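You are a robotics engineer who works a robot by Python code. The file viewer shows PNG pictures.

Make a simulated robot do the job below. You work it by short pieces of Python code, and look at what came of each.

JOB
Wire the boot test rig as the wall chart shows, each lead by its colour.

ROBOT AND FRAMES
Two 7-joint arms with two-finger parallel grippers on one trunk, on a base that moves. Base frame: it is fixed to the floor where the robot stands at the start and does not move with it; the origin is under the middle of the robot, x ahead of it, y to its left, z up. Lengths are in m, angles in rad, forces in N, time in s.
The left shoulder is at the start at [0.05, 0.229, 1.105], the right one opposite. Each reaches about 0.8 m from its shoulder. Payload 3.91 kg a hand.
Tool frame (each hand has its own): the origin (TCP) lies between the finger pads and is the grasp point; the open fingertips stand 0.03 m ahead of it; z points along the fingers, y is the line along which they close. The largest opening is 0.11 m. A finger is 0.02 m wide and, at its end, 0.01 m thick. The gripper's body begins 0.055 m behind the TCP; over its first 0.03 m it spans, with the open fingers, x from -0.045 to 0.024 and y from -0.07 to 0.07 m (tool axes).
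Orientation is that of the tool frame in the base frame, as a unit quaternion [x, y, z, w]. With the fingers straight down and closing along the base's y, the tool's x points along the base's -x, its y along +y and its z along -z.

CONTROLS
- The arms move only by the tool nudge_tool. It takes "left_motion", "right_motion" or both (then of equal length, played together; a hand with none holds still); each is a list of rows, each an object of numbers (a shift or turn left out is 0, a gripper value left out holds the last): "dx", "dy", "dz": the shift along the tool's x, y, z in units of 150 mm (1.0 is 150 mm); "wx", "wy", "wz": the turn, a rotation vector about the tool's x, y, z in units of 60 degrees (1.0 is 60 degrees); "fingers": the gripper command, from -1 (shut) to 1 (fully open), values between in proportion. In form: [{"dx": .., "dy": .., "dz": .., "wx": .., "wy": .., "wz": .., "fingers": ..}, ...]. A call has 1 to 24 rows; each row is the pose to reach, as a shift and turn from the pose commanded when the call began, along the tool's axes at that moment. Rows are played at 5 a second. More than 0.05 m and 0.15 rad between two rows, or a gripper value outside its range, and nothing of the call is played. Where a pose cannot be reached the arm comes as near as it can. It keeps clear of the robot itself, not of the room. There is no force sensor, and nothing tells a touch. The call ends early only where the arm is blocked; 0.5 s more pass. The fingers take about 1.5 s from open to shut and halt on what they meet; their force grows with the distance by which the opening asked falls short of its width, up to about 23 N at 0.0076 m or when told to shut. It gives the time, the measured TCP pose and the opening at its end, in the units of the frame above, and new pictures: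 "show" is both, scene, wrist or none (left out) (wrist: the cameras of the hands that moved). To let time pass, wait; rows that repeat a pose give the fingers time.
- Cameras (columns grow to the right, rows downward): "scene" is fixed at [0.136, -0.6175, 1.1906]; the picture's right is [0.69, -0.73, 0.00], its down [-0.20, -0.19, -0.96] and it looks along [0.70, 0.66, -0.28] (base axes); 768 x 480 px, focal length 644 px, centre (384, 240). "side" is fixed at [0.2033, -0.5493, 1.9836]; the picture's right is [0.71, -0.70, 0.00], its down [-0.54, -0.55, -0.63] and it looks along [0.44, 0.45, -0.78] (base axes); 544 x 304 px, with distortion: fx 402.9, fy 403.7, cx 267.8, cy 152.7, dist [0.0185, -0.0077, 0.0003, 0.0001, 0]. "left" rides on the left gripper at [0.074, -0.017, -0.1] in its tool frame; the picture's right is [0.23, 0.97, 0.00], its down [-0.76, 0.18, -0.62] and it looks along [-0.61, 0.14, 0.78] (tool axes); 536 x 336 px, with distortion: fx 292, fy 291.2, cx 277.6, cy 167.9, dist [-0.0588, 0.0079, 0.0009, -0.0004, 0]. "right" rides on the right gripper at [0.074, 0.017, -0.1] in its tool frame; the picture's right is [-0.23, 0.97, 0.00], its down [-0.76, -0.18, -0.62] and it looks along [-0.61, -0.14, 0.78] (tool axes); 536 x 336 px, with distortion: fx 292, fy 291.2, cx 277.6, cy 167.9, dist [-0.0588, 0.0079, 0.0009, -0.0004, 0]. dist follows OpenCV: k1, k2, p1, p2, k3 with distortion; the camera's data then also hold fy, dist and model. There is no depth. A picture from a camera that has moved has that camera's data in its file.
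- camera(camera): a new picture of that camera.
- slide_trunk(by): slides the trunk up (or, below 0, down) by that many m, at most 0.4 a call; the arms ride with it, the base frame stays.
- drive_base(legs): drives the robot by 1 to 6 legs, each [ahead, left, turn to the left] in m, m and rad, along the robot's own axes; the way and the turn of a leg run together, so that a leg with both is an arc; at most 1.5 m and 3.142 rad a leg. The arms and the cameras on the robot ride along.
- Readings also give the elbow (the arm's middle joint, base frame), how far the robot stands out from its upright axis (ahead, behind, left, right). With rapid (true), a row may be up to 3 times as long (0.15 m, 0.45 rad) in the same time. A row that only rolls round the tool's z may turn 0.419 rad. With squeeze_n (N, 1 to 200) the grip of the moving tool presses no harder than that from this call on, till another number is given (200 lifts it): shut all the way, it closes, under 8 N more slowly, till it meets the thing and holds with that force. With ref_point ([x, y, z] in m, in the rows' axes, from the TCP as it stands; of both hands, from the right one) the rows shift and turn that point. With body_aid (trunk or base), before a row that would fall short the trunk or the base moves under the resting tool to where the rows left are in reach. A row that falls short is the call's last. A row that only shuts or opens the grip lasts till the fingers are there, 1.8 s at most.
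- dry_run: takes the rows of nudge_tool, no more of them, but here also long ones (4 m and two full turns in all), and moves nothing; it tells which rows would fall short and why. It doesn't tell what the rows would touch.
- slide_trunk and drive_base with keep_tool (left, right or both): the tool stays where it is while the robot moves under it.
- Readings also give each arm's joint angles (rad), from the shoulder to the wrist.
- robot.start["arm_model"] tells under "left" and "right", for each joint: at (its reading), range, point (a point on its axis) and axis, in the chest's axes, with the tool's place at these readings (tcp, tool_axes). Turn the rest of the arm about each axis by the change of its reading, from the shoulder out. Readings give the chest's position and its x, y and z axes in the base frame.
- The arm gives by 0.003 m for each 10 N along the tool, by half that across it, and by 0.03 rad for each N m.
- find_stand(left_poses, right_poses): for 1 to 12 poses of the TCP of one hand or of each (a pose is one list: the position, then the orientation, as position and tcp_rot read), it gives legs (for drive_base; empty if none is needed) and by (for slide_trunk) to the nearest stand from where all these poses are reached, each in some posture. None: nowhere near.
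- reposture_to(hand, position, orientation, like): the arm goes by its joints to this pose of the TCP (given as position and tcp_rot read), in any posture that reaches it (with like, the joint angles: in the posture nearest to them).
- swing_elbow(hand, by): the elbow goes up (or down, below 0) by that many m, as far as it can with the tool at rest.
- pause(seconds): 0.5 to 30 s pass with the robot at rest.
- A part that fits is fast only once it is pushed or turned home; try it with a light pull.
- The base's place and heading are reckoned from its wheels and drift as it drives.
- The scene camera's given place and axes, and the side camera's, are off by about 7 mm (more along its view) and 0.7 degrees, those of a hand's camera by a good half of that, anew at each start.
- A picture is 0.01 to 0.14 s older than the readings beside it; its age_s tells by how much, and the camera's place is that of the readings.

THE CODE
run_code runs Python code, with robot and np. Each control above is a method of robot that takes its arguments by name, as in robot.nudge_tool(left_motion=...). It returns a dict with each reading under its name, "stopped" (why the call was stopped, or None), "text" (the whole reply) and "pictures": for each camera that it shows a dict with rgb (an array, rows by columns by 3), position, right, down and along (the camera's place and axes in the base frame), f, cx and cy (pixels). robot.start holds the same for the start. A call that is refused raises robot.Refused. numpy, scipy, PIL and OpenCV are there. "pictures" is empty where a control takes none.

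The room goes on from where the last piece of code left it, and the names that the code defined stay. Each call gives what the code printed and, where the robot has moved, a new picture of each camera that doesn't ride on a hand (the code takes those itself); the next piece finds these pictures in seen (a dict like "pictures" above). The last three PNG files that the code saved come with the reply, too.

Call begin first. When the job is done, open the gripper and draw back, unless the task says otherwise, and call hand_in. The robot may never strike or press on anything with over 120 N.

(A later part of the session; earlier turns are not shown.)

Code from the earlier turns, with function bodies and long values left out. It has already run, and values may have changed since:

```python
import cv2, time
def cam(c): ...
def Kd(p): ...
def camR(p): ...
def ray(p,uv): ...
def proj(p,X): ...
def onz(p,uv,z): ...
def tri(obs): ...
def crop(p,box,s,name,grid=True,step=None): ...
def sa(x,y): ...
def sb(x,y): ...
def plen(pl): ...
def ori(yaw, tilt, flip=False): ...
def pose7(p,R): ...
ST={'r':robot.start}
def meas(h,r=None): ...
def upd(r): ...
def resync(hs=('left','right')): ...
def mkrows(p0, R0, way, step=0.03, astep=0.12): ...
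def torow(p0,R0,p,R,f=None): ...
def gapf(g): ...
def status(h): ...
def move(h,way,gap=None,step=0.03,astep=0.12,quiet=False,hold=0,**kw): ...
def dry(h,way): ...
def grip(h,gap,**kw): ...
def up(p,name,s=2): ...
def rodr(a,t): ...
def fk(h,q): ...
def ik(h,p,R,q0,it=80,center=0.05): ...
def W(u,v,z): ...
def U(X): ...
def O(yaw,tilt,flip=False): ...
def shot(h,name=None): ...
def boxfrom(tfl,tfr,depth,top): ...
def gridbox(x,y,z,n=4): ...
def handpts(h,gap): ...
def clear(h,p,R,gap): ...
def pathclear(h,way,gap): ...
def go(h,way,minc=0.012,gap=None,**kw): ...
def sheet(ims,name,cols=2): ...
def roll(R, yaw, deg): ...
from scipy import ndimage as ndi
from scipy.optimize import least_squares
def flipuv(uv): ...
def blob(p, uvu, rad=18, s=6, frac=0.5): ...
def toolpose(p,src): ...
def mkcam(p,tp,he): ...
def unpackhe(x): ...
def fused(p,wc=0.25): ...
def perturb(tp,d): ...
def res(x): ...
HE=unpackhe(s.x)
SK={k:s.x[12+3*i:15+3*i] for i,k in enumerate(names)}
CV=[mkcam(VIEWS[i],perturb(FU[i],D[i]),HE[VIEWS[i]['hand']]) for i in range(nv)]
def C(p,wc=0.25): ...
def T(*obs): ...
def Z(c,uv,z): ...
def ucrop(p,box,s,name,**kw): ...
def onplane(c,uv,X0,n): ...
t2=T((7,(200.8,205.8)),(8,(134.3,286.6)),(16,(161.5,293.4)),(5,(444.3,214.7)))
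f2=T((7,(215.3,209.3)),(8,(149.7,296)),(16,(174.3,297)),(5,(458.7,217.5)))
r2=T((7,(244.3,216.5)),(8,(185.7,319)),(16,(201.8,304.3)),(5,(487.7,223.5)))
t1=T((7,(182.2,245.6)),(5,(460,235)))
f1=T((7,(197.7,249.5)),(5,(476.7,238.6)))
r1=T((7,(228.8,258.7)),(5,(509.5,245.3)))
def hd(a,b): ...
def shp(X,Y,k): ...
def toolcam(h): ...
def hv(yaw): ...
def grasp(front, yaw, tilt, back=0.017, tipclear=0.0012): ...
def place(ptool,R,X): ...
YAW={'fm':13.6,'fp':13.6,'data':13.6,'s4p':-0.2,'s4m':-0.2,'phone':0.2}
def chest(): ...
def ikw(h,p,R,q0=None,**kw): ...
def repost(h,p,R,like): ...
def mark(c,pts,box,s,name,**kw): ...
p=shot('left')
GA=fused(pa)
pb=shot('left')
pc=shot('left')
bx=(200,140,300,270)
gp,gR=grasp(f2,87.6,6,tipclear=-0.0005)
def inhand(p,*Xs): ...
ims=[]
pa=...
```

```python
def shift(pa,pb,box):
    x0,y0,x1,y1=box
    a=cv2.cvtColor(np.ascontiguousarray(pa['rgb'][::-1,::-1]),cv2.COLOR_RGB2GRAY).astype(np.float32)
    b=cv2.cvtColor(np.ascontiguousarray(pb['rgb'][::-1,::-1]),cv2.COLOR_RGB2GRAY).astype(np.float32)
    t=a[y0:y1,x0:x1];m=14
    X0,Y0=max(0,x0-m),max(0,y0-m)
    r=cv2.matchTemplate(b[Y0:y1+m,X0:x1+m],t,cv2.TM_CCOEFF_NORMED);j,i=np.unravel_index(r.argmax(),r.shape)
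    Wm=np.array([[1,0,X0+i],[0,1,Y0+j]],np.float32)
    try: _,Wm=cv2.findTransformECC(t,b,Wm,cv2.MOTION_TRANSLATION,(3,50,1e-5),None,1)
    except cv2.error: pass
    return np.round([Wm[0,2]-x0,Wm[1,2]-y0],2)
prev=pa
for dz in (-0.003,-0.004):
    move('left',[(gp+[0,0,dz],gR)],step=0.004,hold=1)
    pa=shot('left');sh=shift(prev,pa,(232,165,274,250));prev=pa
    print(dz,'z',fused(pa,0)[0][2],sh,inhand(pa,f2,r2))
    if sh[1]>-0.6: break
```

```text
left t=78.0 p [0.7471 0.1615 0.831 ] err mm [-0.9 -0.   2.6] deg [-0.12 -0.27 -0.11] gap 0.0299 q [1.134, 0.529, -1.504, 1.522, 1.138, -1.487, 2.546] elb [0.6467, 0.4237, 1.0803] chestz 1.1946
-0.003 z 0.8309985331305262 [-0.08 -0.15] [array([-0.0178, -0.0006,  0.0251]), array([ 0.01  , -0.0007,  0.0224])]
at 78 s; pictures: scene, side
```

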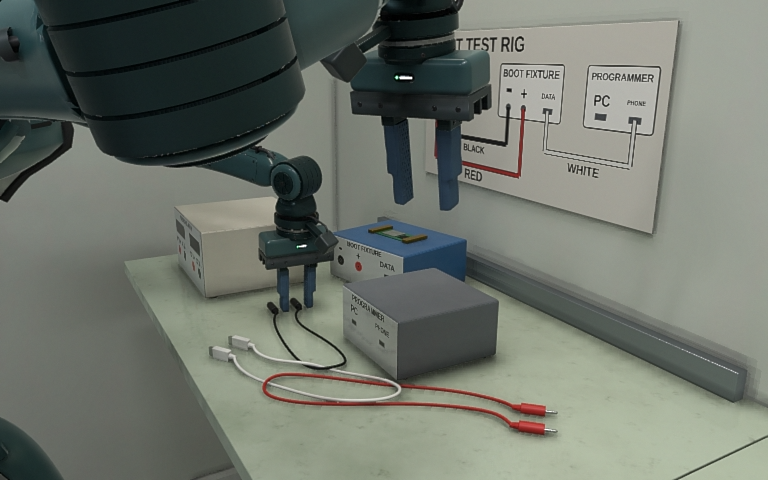

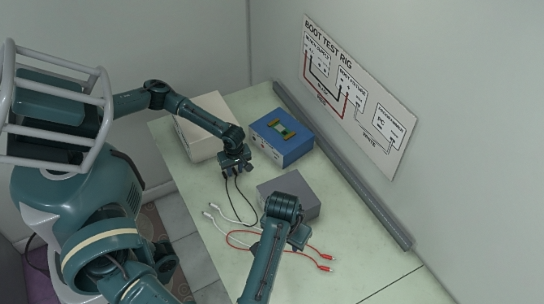

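```python
move('left',[(gp+[0,0,-0.0018],gR)],step=0.004)
pa=shot('left')
grip('left',0.0);upd(robot.pause(seconds=0.5))
pb=shot('left')
move('left',[(gp+[0,0,0.03],gR)],step=0.008,hold=1)
pc=shot('left')
sheet([np.array(mark(C(pa),[t2,f2,r2],bx,4.5,None,step=10)),np.array(mark(C(pb),[t2,f2,r2],bx,4.5,None,step=10)),np.array(ucrop(pc,bx,4.5,None,step=10))],'a.png',3)
print(inhand(pb,t2,f2,r2))
```

```text
left t=78.4 p [0.747  0.1615 0.831 ] err mm [-1.  -0.   1.4] deg [-0.09 -0.11 -0.11] gap 0.0299 q [1.136, 0.529, -1.504, 1.524, 1.138, -1.487, 2.546] elb [0.6467, 0.4237, 1.0803] chestz 1.1945
left t=79.2 p [0.7469 0.1614 0.831 ] err mm [-1.1 -0.1  1.4] deg [-0.09 -0.11 -0.11] gap 0.011 q [1.134, 0.529, -1.504, 1.524, 1.138, -1.487, 2.546] elb [0.6467, 0.4237, 1.0803] chestz 1.1945
left t=80.9 p [0.7479 0.1599 0.8622] err mm [-0.1 -1.6  0.8] deg [-0.09 -0.11 -0.11] gap 0.011 q [1.189, 0.546, -1.491, 1.569, 1.185, -1.539, 2.559] elb [0.6536, 0.4289, 1.0943] chestz 1.1949
[array([-0.0316, -0.0008,  0.0273]), array([-0.0179, -0.0007,  0.0254]), array([ 0.0099, -0.0009,  0.0227])]
at 81 s; pictures: scene, side, a.png
```

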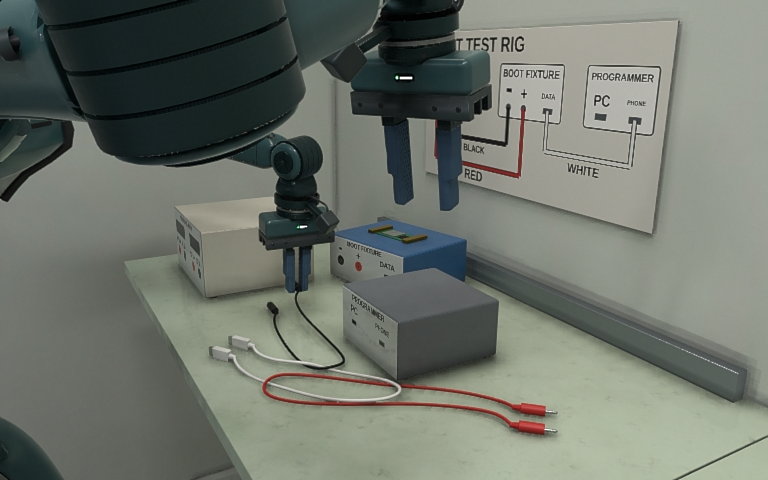

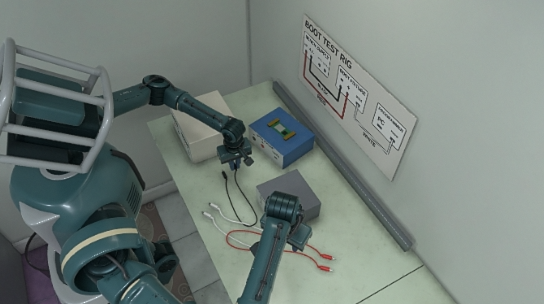

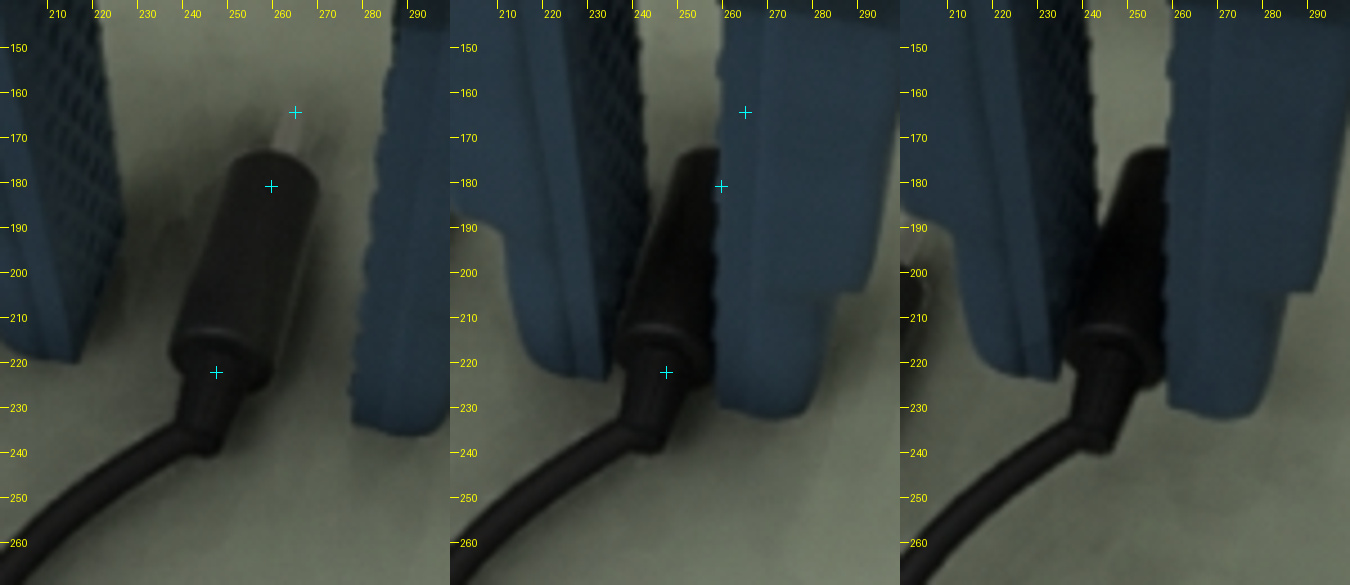

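```python
from scipy.optimize import minimize
from scipy.spatial import ConvexHull
from PIL import ImageDraw
def cylpts(front,ax,L=0.028,r=0.006,n=48):
    a=np.cross(ax,[0.3,0.5,0.81]);a/=np.linalg.norm(a);b=np.cross(ax,a);t=np.linspace(0,2*np.pi,n,endpoint=False)
    ring=r*(np.outer(np.cos(t),a)+np.outer(np.sin(t),b));return front+ring,front-ax*L+ring
def uproj(c,X): return np.array([535,335])-np.atleast_2d(proj(c,X))
def draw(c,polys,box,s,name=None,gain=1.0,pts=()):
    q=dict(c);q['rgb']=np.clip(c['rgb'].astype(float)*gain,0,255).astype(np.uint8)
    im=mark(q,pts,box,s,None,step=10);d=ImageDraw.Draw(im)
    for Pl in polys:
        uv=(uproj(c,Pl)-box[:2]+.5)*s
        for x,y in uv: d.point((x,y),fill=(0,255,0));d.point((x+1,y),fill=(0,255,0))
    if name: im.save(name)
    return np.array(im)
def outline(c,X,step=0.7):
    uv=uproj(c,X);H=uv[ConvexHull(uv).vertices];H=np.vstack([H,H[:1]])
    d=np.r_[0,np.cumsum(np.linalg.norm(np.diff(H,axis=0),axis=1))];t=np.linspace(0,d[-1],120,endpoint=False)
    Pt=np.c_[np.interp(t,d,H[:,0]),np.interp(t,d,H[:,1])];Tn=np.roll(Pt,-1,0)-np.roll(Pt,1,0);Tn/=np.linalg.norm(Tn,axis=1)[:,None]
    return Pt,np.c_[Tn[:,1],-Tn[:,0]]
def feat(p,col):
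    a=p['rgb'][::-1,::-1].astype(np.float32)
    return {'black':-a[...,1],'red':-a[...,1],'white':a[...,2]}[col]
def edgescore(c,img,X):
    Pt,N=outline(c,X);sm=lambda Q:ndi.map_coordinates(img,[Q[:,1],Q[:,0]],order=1,mode='nearest')
    return np.mean(sm(Pt-0.8*N)-sm(Pt+0.8*N))
def fitplug(cs,front,yaw,col,z=0.807,free=False):
    imgs=[feat(c,col) for c in cs]
    def mk(x): return np.array([front[0]+x[0]*1e-3,front[1]+x[1]*1e-3,z+(x[3]*1e-3 if free else 0)]),yaw+x[2]*2
    def f(x):
        F,y=mk(x);X=np.vstack(cylpts(F,hv(y)));return -sum(edgescore(c,i,X) for c,i in zip(cs,imgs))
    n=4 if free else 3
    best=min((minimize(f,x0,method='Nelder-Mead',options=dict(initial_simplex=np.vstack([x0,x0+np.eye(n)*0.7]),xatol=0.02,fatol=0.01)) for x0 in (np.zeros(n),np.r_[1.5,0,0,0][:n],np.r_[-1.5,0,0,0][:n],np.r_[0,1.5,0,0][:n],np.r_[0,-1.5,0,0][:n])),key=lambda r:r.fun)
    return mk(best.x)+(-best.fun,)
F,y,sc=fitplug([C(pa,0)],f2,87.6,'black');print(U(F),y,sc)
t,R=fused(pa,0);Ft=R.T@(F-t);At=R.T@hv(y);print(Ft,At)
Ft[1]=0;At[1]=0;At/=np.linalg.norm(At)
def tcam(p): return mkcam(p,(np.zeros(3),np.eye(3)),HE[p['hand']])
sheet([draw(C(pa,0),cylpts(F,hv(y)),(225,155,285,250),9,gain=2),draw(tcam(pc),cylpts(Ft,At),(225,155,285,250),9,gain=2)],'a.png')
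```

```text
[0.6686 0.3935 0.807 ] 87.61996857346249 14.01462459564209
[-0.0188 -0.0006  0.0261] [-0.9945  0.0032  0.1048]
at 81 s; pictures: a.png
```

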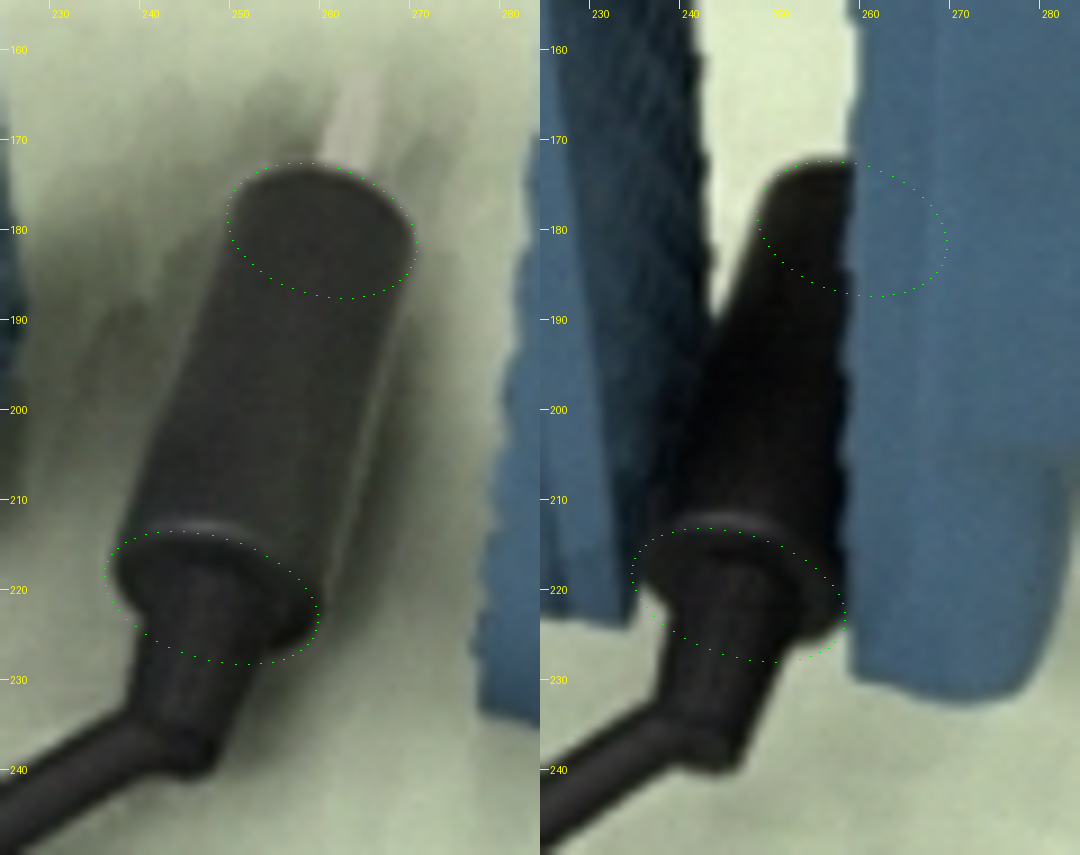

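```python
Ft[1]=-0.0002
HOLD={'left':dict(tip=Ft+At*0.014,ax=At,tilt=np.degrees(np.arcsin(At[2])))}
def plugpose(h,sock,d,rl=0,dv=0,dz=0,yaw=None):
    yw=YAW[sock] if yaw is None else yaw
    R=roll(O(yw,HOLD[h]['tilt']),yw,rl)
    return place(HOLD[h]['tip'],R,SK[sock]+hv(yw)*d+hv(yw+90)*dv+np.array([0,0,dz]))
for rl in (10,14,17,20):
    for d in (-0.02,0.0,0.014): print(rl,d,clear('left',*plugpose('left','fm',d,rl),0.019))
way=[(gp+[0,0,0.05],gR),plugpose('left','fm',-0.06,0,-0.06,0.025),plugpose('left','fm',-0.03,15,-0.03,0.005)]
print(pathclear('left',way,0.012))
if go('left',way,minc=0.008,step=0.02,astep=0.1,hold=1):
    p=shot('left');up(p,'a.png')
```

```text
10 -0.02 {'fing': (0.0017, 'sup'), 'body': (0.0051, 'sup'), 'cam': (0.0535, 'sup')}
10 0.0 {'fing': (0.0022, 'sup'), 'body': (0.0051, 'sup'), 'cam': (0.0493, 'sup')}
10 0.014 {'fing': (0.0075, 'fix'), 'body': (0.0051, 'sup'), 'cam': (0.0464, 'sup')}
14 -0.02 {'fing': (0.0037, 'sup'), 'body': (0.0086, 'sup'), 'cam': (0.0595, 'sup')}
14 0.0 {'fing': (0.0037, 'sup'), 'body': (0.0074, 'sup'), 'cam': (0.0552, 'sup')}
14 0.014 {'fing': (0.0075, 'fix'), 'body': (0.0074, 'sup'), 'cam': (0.0522, 'sup')}
17 -0.02 {'fing': (0.0043, 'sup'), 'body': (0.0119, 'sup'), 'cam': (0.064, 'sup')}
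17 0.0 {'fing': (0.0037, 'sup'), 'body': (0.0097, 'sup'), 'cam': (0.0596, 'sup')}
17 0.014 {'fing': (0.0075, 'fix'), 'body': (0.0089, 'sup'), 'cam': (0.0566, 'sup')}
20 -0.02 {'fing': (0.0044, 'sup'), 'body': (0.0149, 'sup'), 'cam': (0.0685, 'sup')}
20 0.0 {'fing': (0.0037, 'sup'), 'body': (0.0061, 'fix'), 'cam': (0.0641, 'sup')}
20 0.014 {'fing': (0.0075, 'fix'), 'body': (0.005, 'fix'), 'cam': (0.0609, 'sup')}
{'fing': (0.0336, 'table'), 'body': (0.0235, 'sup'), 'cam': (0.0615, 'prg')}
left t=84.7 p [0.8232 0.1809 0.8689] err mm [-1.4 -0.4  0.4] deg [ 0.02 -0.15  0.12] gap 0.011 q [1.34, 0.447, -1.656, 1.283, 1.204, -1.522, 1.117] elb [0.6649, 0.3898, 1.1251] chestz 1.1924
at 85 s; pictures: scene, side, a.png
```

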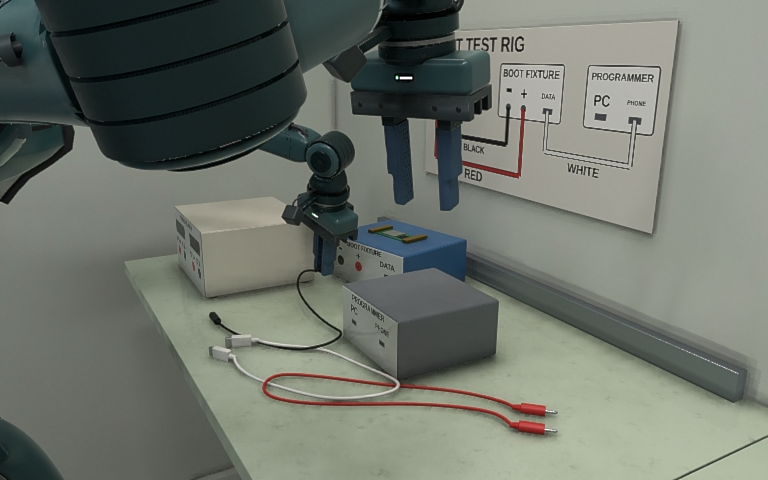

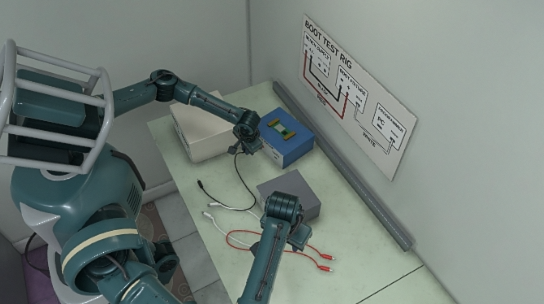

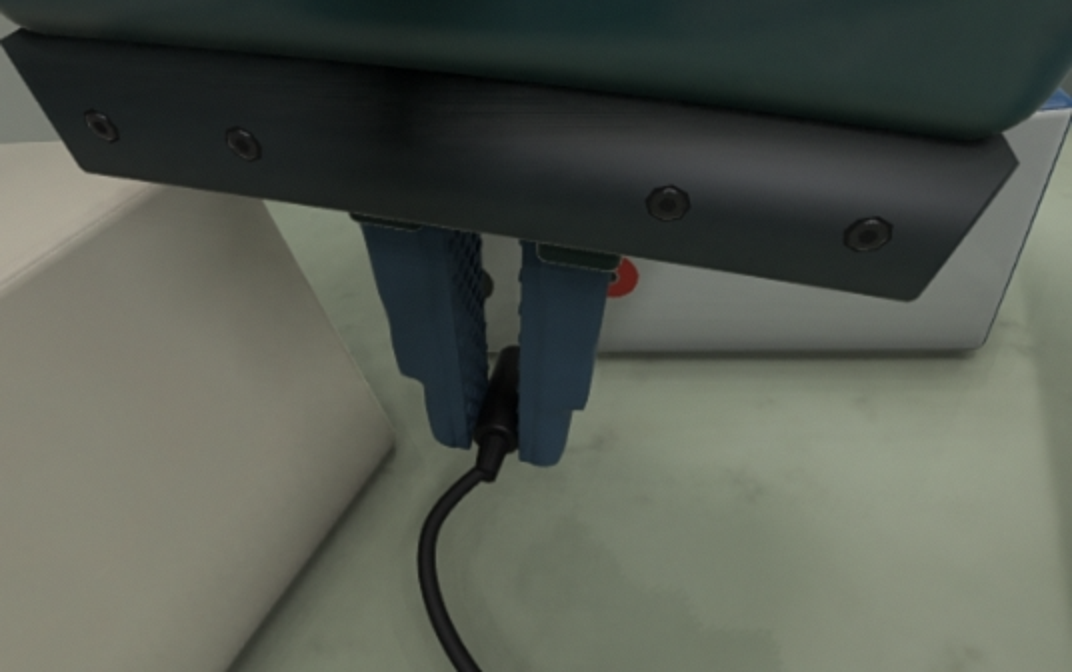

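```python
def disc(k,r=0.0105,n=60):
    t=np.linspace(0,2*np.pi,n,endpoint=False);return SK[k]+r*(np.outer(np.cos(t),hv(YAW[k]+90))+np.outer(np.sin(t),[0,0,1]))
def tiperr(h,k,tp):
    X=tp[0]+tp[1]@HOLD[h]['tip']-SK[k];a=tp[1]@HOLD[h]['ax'];y=YAW[k]
    return np.round(np.array([X@hv(y),X@hv(y+90),X[2]])*1000,2),np.round(np.degrees([a@hv(y+90),a[2]]),1)
sheet([draw(CV[8],[disc('fm'),disc('fp')],(150,115,250,165),6,gain=1.5),draw(CV[1],[disc('s4m'),disc('s4p')],(175,150,275,200),6,gain=1.5)],'b.png')
way=[plugpose('left','fm',-0.008,16,-0.02,0.0),plugpose('left','fm',-0.008,16)]
print(pathclear('left',way,0.012))
move('left',way,step=0.008,hold=2)
p=shot('left');print(tiperr('left','fm',fused(p,0)),tiperr('left','fm',toolpose(p,'pic')),tiperr('left','fm',p['meas']))
t,R=fused(p,0)
draw(C(p,0),[disc('fm'),disc('fp'),*cylpts(t+R@Ft,R@At)],(220,120,370,250),8,'a.png',gain=1.8,pts=[SK['fm'],t+R@HOLD['left']['tip']]);
```

```text
{'fing': (0.0072, 'sup'), 'body': (0.0095, 'sup'), 'cam': (0.0599, 'sup')}
left t=87.2 p [0.8478 0.208  0.8646] err mm [-0.5 -1.5  1.2] deg [-0.19 -0.14  0.28] gap 0.011 q [1.342, 0.475, -1.674, 1.208, 1.211, -1.484, 1.026] elb [0.6648, 0.4023, 1.1281] chestz 1.1937
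(array([-8.22, -1.6 ,  0.77]), array([0.2, 0.1])) (array([-8.1 , -1.73,  0.3 ]), array([ 0.1, -0. ])) (array([-8.35, -1.47,  1.24]), array([0.3, 0.1]))
at 87 s; pictures: scene, side, b.png, a.png
```

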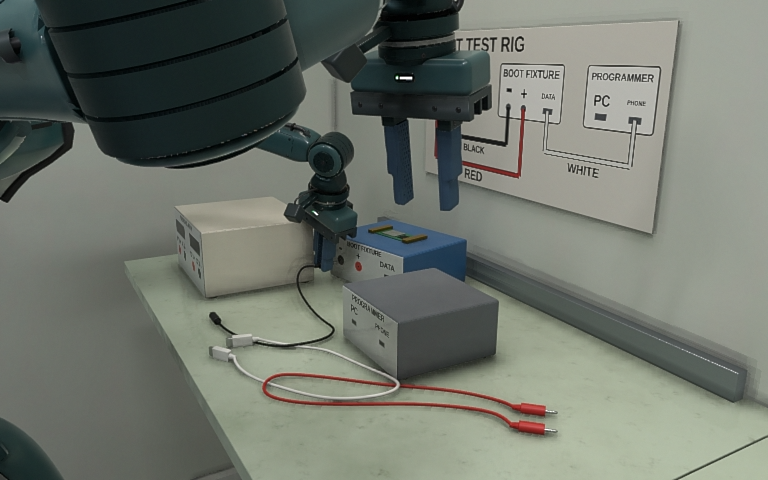

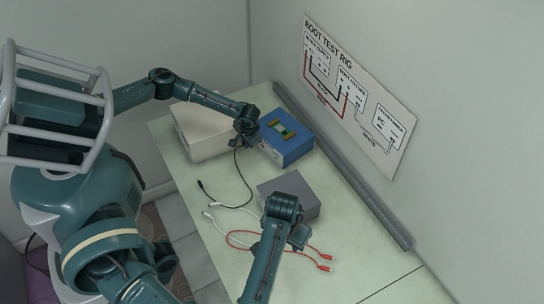

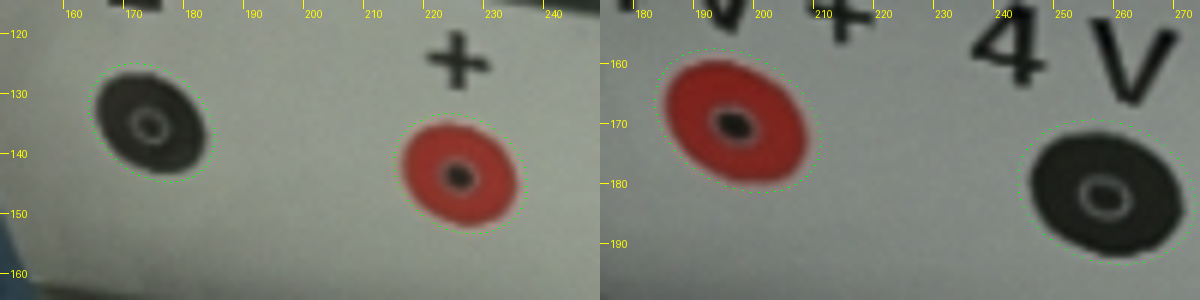

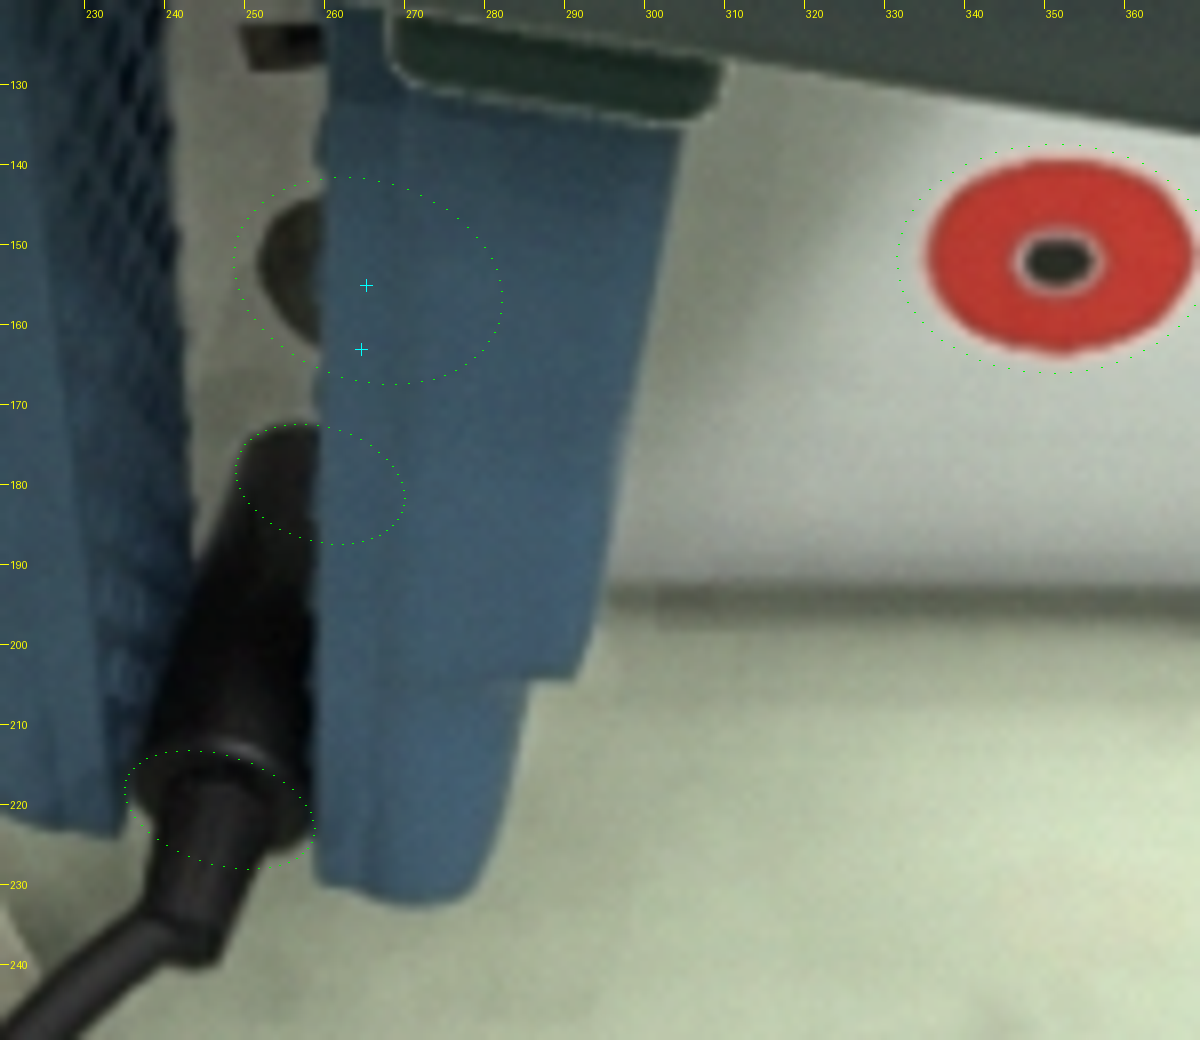

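```python
def refine(p,refs,wc=0):
    tp=fused(p,wc);c=mkcam(p,tp,HE[p['hand']]);ob=[]
    for k in refs:
        uv,_=blob(p,flipuv(proj(c,SK[k])),rad=26);ob.append((k,uv))
    def rs(d):
        c=mkcam(p,perturb(tp,d),HE[p['hand']])
        return np.r_[np.ravel([(proj(c,SK[k])-uv)/0.2 for k,uv in ob]),d/np.array([.0005]*3+[.0012]*3)]
    s=least_squares(rs,np.zeros(6),x_scale=0.001)
    return perturb(tp,s.x),s.x
OFF=np.zeros(3)
def look(h,k,refs):
    p=shot(h);tp,d=refine(p,refs) if refs else (fused(p,0),np.zeros(6));e=tiperr(h,k,tp)
    print('  tip(mm: depth,left,up)',e[0],'ang',e[1],'visual corr',np.round(U(d[:3])*1000,2),'gap',ST['r'][h+'_finger_gap'])
    p['tp']=tp;return p,e[0]/1000
def goplug(h,k,d,rl,step=0.004,hold=2): 
    return move(h,[plugpose(h,k,d+OFF[0],rl,OFF[1],OFF[2])],step=step,hold=hold,quiet=True)
p,e=look('left','fm',['fp']);OFF=np.array([-0.008,0,0])-e
for it in range(3):
    goplug('left','fm',-0.002,16);p,e=look('left','fm',['fp'])
    if np.abs(e[1:]).max()<0.00025: break
    OFF[1:]-=e[1:]*0.9
print(OFF)
def show(h,p,ks,box,s,name=None,gain=1.8):
    t,R=p['tp'];H=HOLD[h]
    return draw(mkcam(p,p['tp'],HE[h]),[disc(k,0.0088) for k in ks]+list(cylpts(t+R@(H['tip']-0.014*H['ax']),R@H['ax'])),box,s,name,gain=gain,pts=[SK[ks[0]],t+R@H['tip']])
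show('left',p,['fm','fp'],(220,120,380,250),7,'a.png');
```

```text
tip(mm: depth,left,up) [-8.56 -0.99  0.39] ang [0.2 0.1] visual corr [-0.46  0.51 -0.37] gap 0.011
  tip(mm: depth,left,up) [-1.61  0.46 -0.26] ang [0.2 0.1] visual corr [-0.28  0.56 -0.15] gap 0.011
  tip(mm: depth,left,up) [-1.63  0.67 -0.25] ang [0.2 0.1] visual corr [-0.28  0.54 -0.16] gap 0.011
  tip(mm: depth,left,up) [-1.47 -0.05  0.32] ang [0.3 0.1] visual corr [-0.55  0.97 -0.31] gap 0.011
[ 0.0006  0.     -0.0002]
at 90 s; pictures: scene, side, a.png
```

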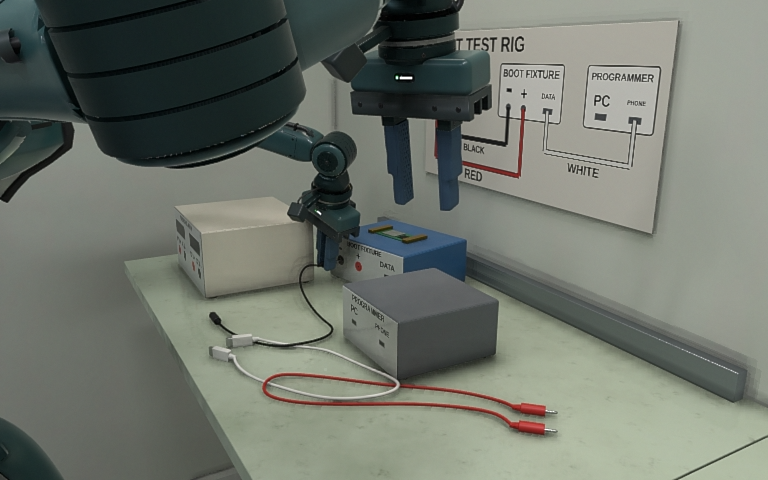

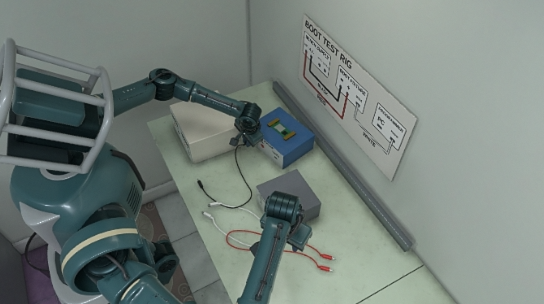

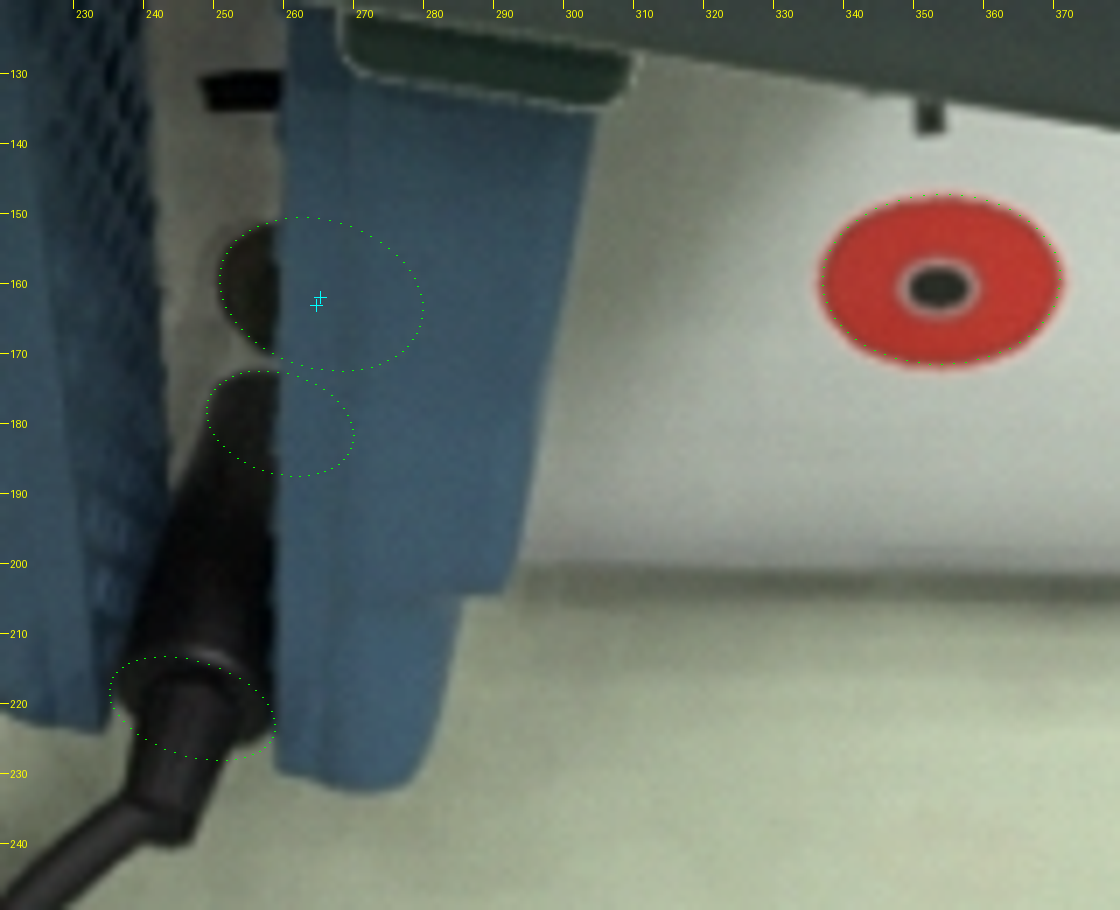

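```python
P0=p;PBOX=(236,205,256,236)
def steps(h,k,refs,ds,rl,lag=0.002,pbox=None):
    for d in ds:
        ok=goplug(h,k,d,rl,step=0.002,hold=1);print('d',d*1000,end='')
        p,e=look(h,k,refs);sl=shift(P0,p,pbox or PBOX);print('     slip px',sl)
        if not ok or d-e[0]>lag or np.abs(sl).max()>1.5: print('halt');break
    return p,e
p,e=steps('left','fm',['fp'],[0.0,0.002,0.004,0.006],16)
show('left',p,['fm','fp'],(220,120,380,250),7,'a.png');
```

```text
d 0.0  tip(mm: depth,left,up) [-0.52 -0.16  0.62] ang [0.2 0.1] visual corr [-0.68  0.22 -0.66] gap 0.011
     slip px [-0.02  0.02]
d 2.0  tip(mm: depth,left,up) [ 1.34 -0.38  0.22] ang [0.3 0. ] visual corr [-0.24  0.86 -0.01] gap 0.011
     slip px [-0.04  0.02]
d 4.0  tip(mm: depth,left,up) [ 2.86 -0.32 -0.03] ang [ 0.1 -0. ] visual corr [-0.02  0.2   0.03] gap 0.011
     slip px [-0.05  0.04]
d 6.0  tip(mm: depth,left,up) [ 4.39 -0.32 -0.35] ang [ 0.1 -0.1] visual corr [-0.28  0.59 -0.13] gap 0.011
     slip px [-0.06 -0.  ]
at 92 s; pictures: scene, side, a.png
```

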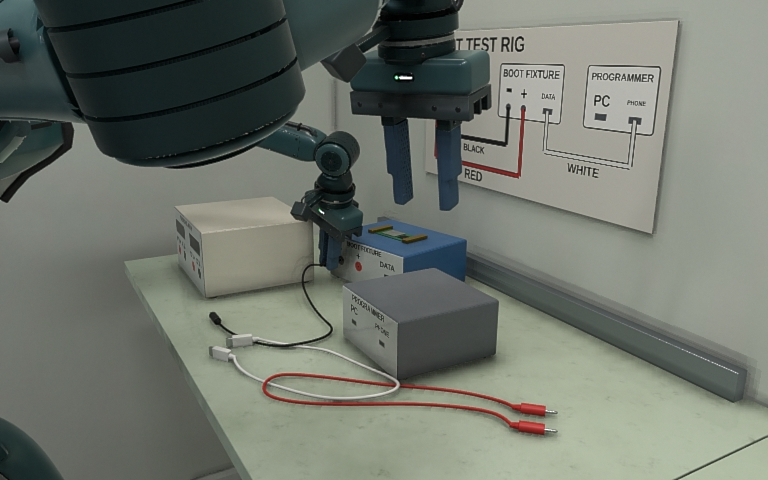

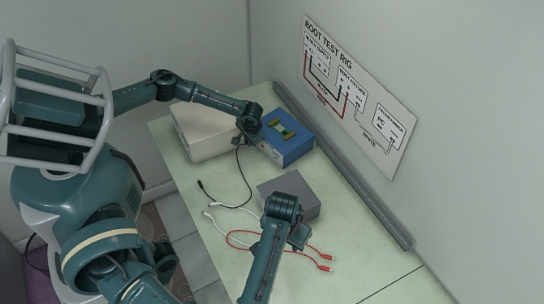

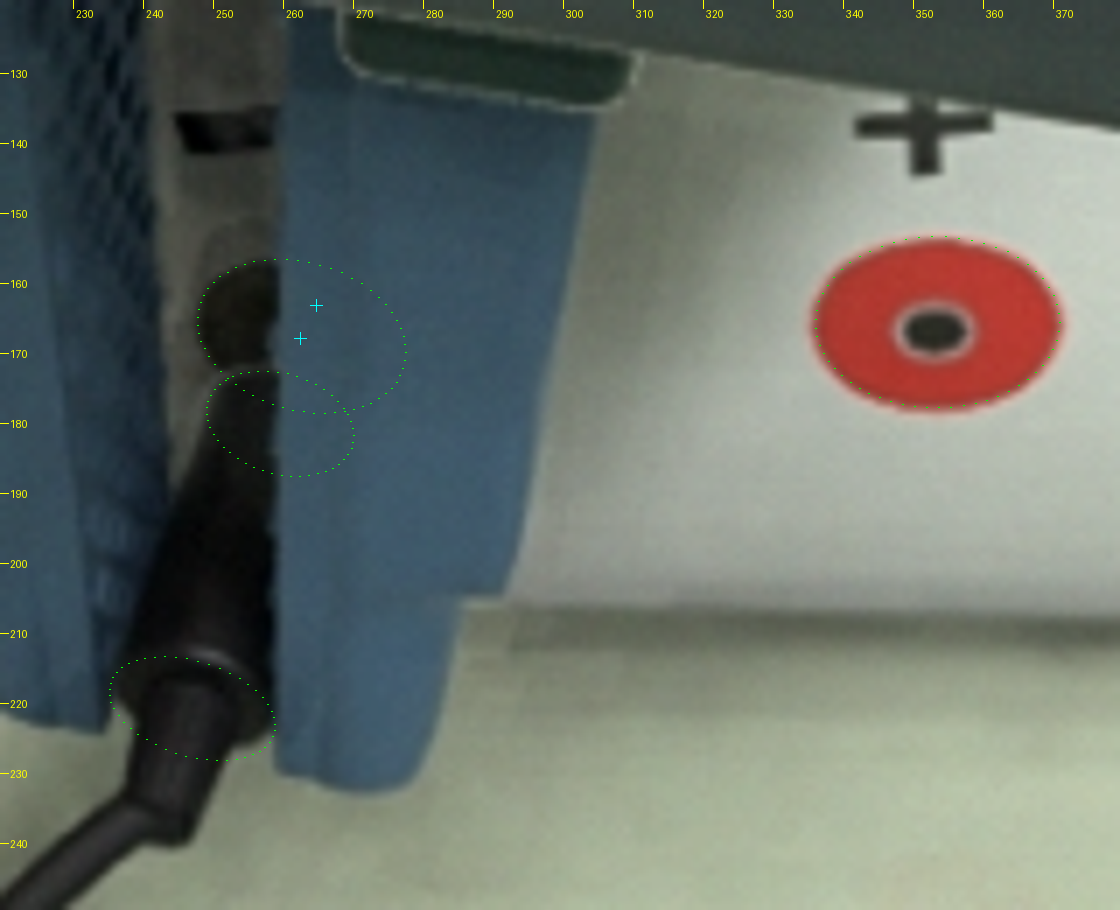

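```python
p,e=steps('left','fm',['fp'],[0.008,0.010,0.012,0.014,0.016,0.0175],16,lag=0.0038)
show('left',p,['fm','fp'],(220,120,380,250),7,'a.png');
```

```text
d 8.0  tip(mm: depth,left,up) [ 7.08 -0.27 -0.6 ] ang [ 0.2 -0.1] visual corr [-0.47  0.33 -0.39] gap 0.011
     slip px [-0.04  0.01]
d 10.0  tip(mm: depth,left,up) [ 7.69 -0.3  -0.49] ang [ 0.2 -0.1] visual corr [-0.29  0.63 -0.11] gap 0.011
     slip px [-0.07 -0.01]
d 12.0  tip(mm: depth,left,up) [ 8.77 -0.32 -0.63] ang [ 0.3 -0.4] visual corr [-0.47  1.29 -0.11] gap 0.011
     slip px [-0.07  0.  ]
d 14.0  tip(mm: depth,left,up) [ 9.28 -0.3  -0.43] ang [ 0.4 -0.5] visual corr [0.06 0.49 0.19] gap 0.011
     slip px [-0.1  -0.01]
halt
at 94 s; pictures: scene, side, a.png
```

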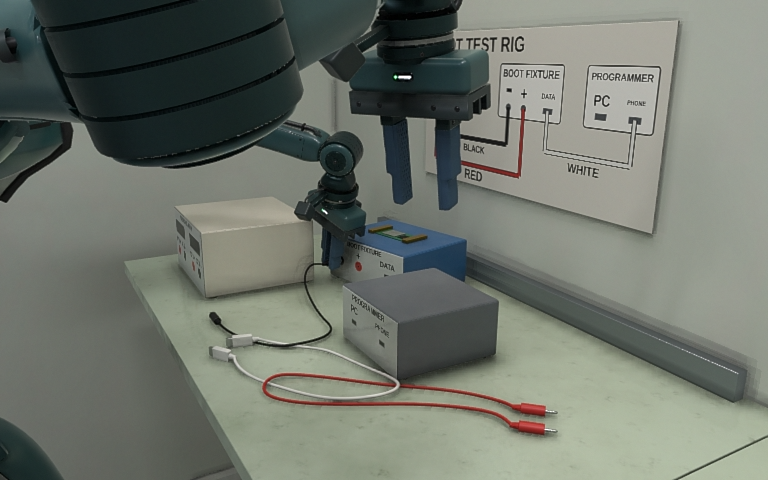

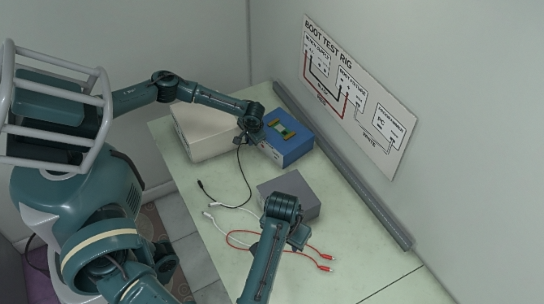

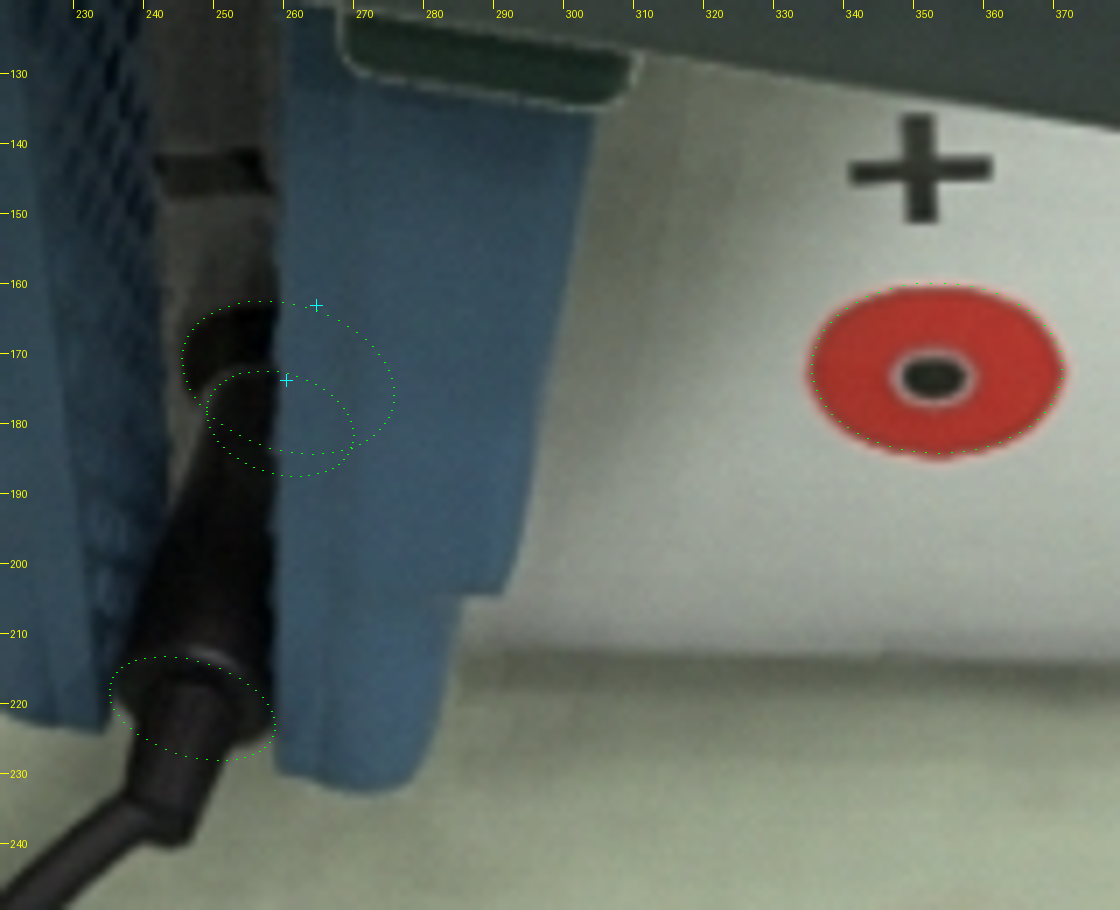

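```python
p,e=steps('left','fm',['fp'],[0.0155,0.017,0.0185],16,lag=0.0068)
show('left',p,['fm','fp'],(220,120,380,250),7,'a.png');
crop(cam('scene'),(280,190,400,300),8,'b.png');status('left')
```

```text
d 15.5  tip(mm: depth,left,up) [11.33 -0.33  0.34] ang [ 0.4 -0.4] visual corr [-0.35  0.85 -0.11] gap 0.011
     slip px [-0.12  0.01]
d 17.0  tip(mm: depth,left,up) [12.56 -0.28  0.56] ang [ 0.4 -0.4] visual corr [-0.53  0.4  -0.39] gap 0.011
     slip px [-0.11  0.02]
d 18.5  tip(mm: depth,left,up) [12.62 -0.29  0.59] ang [ 0.3 -0.5] visual corr [-0.51  0.38 -0.37] gap 0.011
     slip px [-0.11  0.08]
left t=95.4 p [0.8691 0.2075 0.8642] err mm [-6.2 -0.5  1. ] deg [0.42 0.42 0.27] gap 0.011 q [1.339, 0.408, -1.66, 1.045, 1.222, -1.477, 0.929] elb [0.6648, 0.3772, 1.126] chestz 1.1932
at 95 s; pictures: scene, side, a.png, b.png
```

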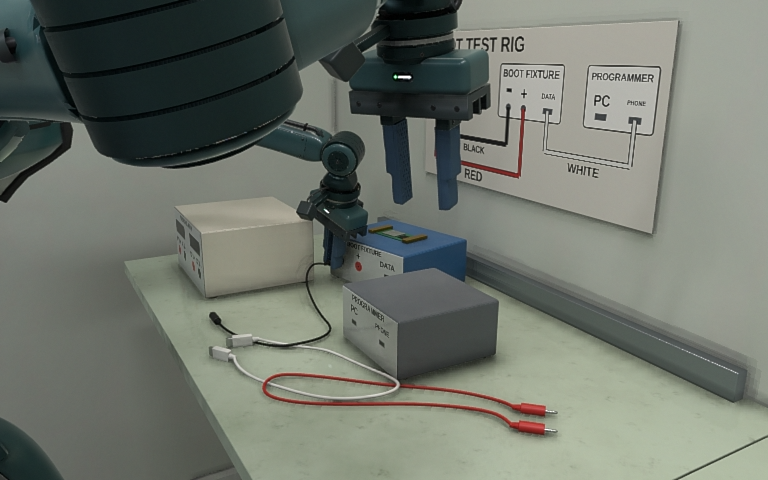

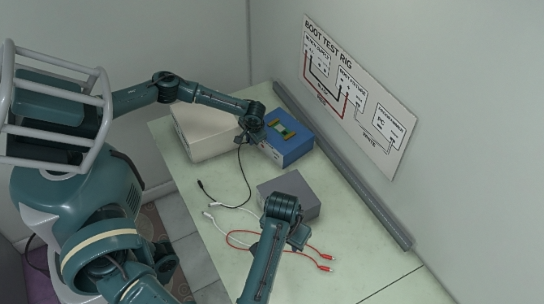

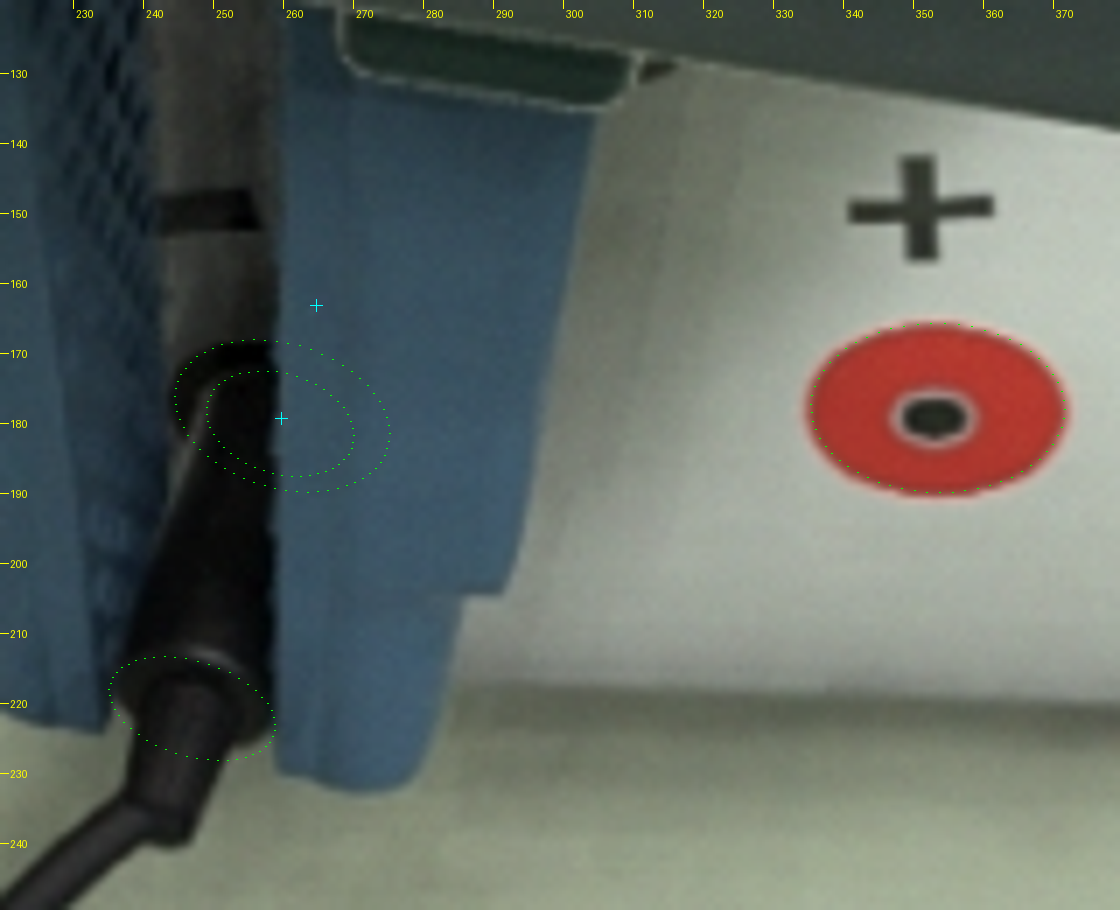

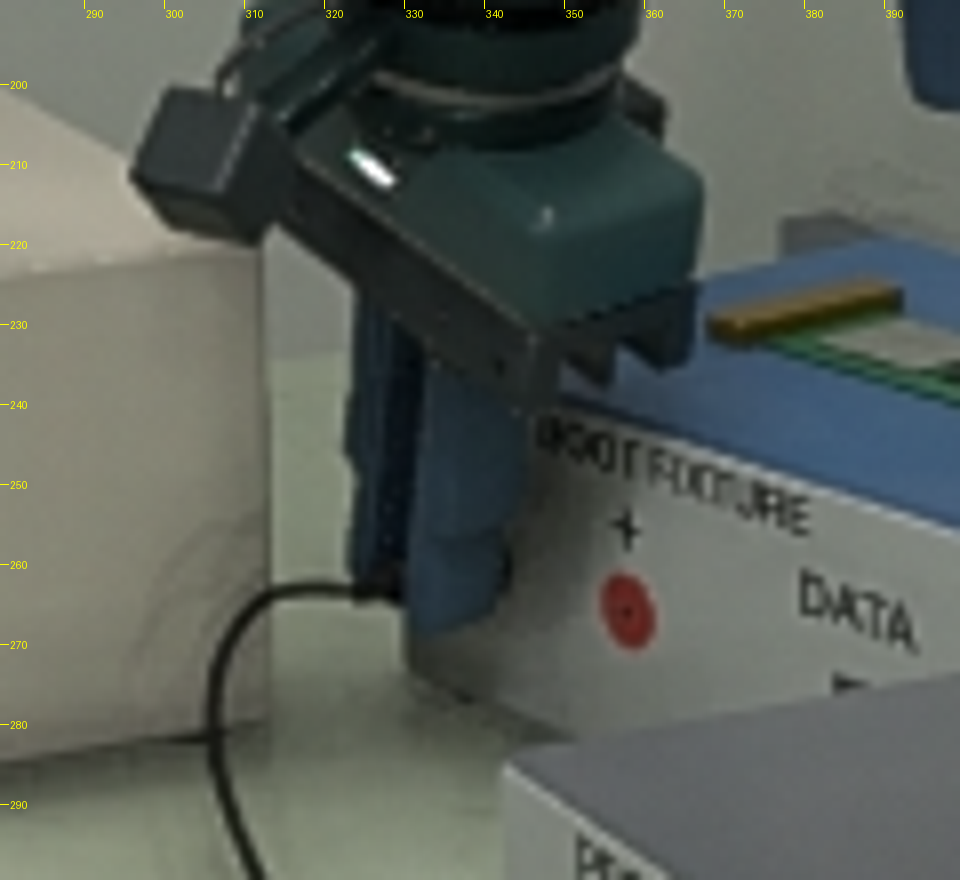

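```python
p,e=steps('left','fm',['fp'],[0.020],16,lag=0.01)
p,e=steps('left','fm',['fp'],[0.016,0.013,0.011,0.0125],16,lag=0.01)
```

```text
d 20.0  tip(mm: depth,left,up) [14.39 -0.1  -1.2 ] ang [ 0.4 -0.9] visual corr [-0.48  0.06 -0.43] gap 0.0115
     slip px [-0.37  1.  ]
d 16.0  tip(mm: depth,left,up) [14.39 -0.14 -1.05] ang [ 0.1 -0.4] visual corr [-0.29  0.06 -0.26] gap 0.0109
     slip px [-0.33  1.  ]
d 13.0  tip(mm: depth,left,up) [13.81 -0.1  -0.62] ang [0.2 0. ] visual corr [-0.06 -0.22 -0.12] gap 0.0109
     slip px [-0.34  0.99]
d 11.0  tip(mm: depth,left,up) [14.01 -0.11 -0.76] ang [0.1 0.5] visual corr [-0.29  0.05 -0.27] gap 0.0109
     slip px [-0.31  0.95]
d 12.5  tip(mm: depth,left,up) [13.4  -0.14 -0.18] ang [0.1 0.3] visual corr [-0.58  0.36 -0.46] gap 0.0109
     slip px [-0.33  0.99]
at 98 s; pictures: scene, side
```

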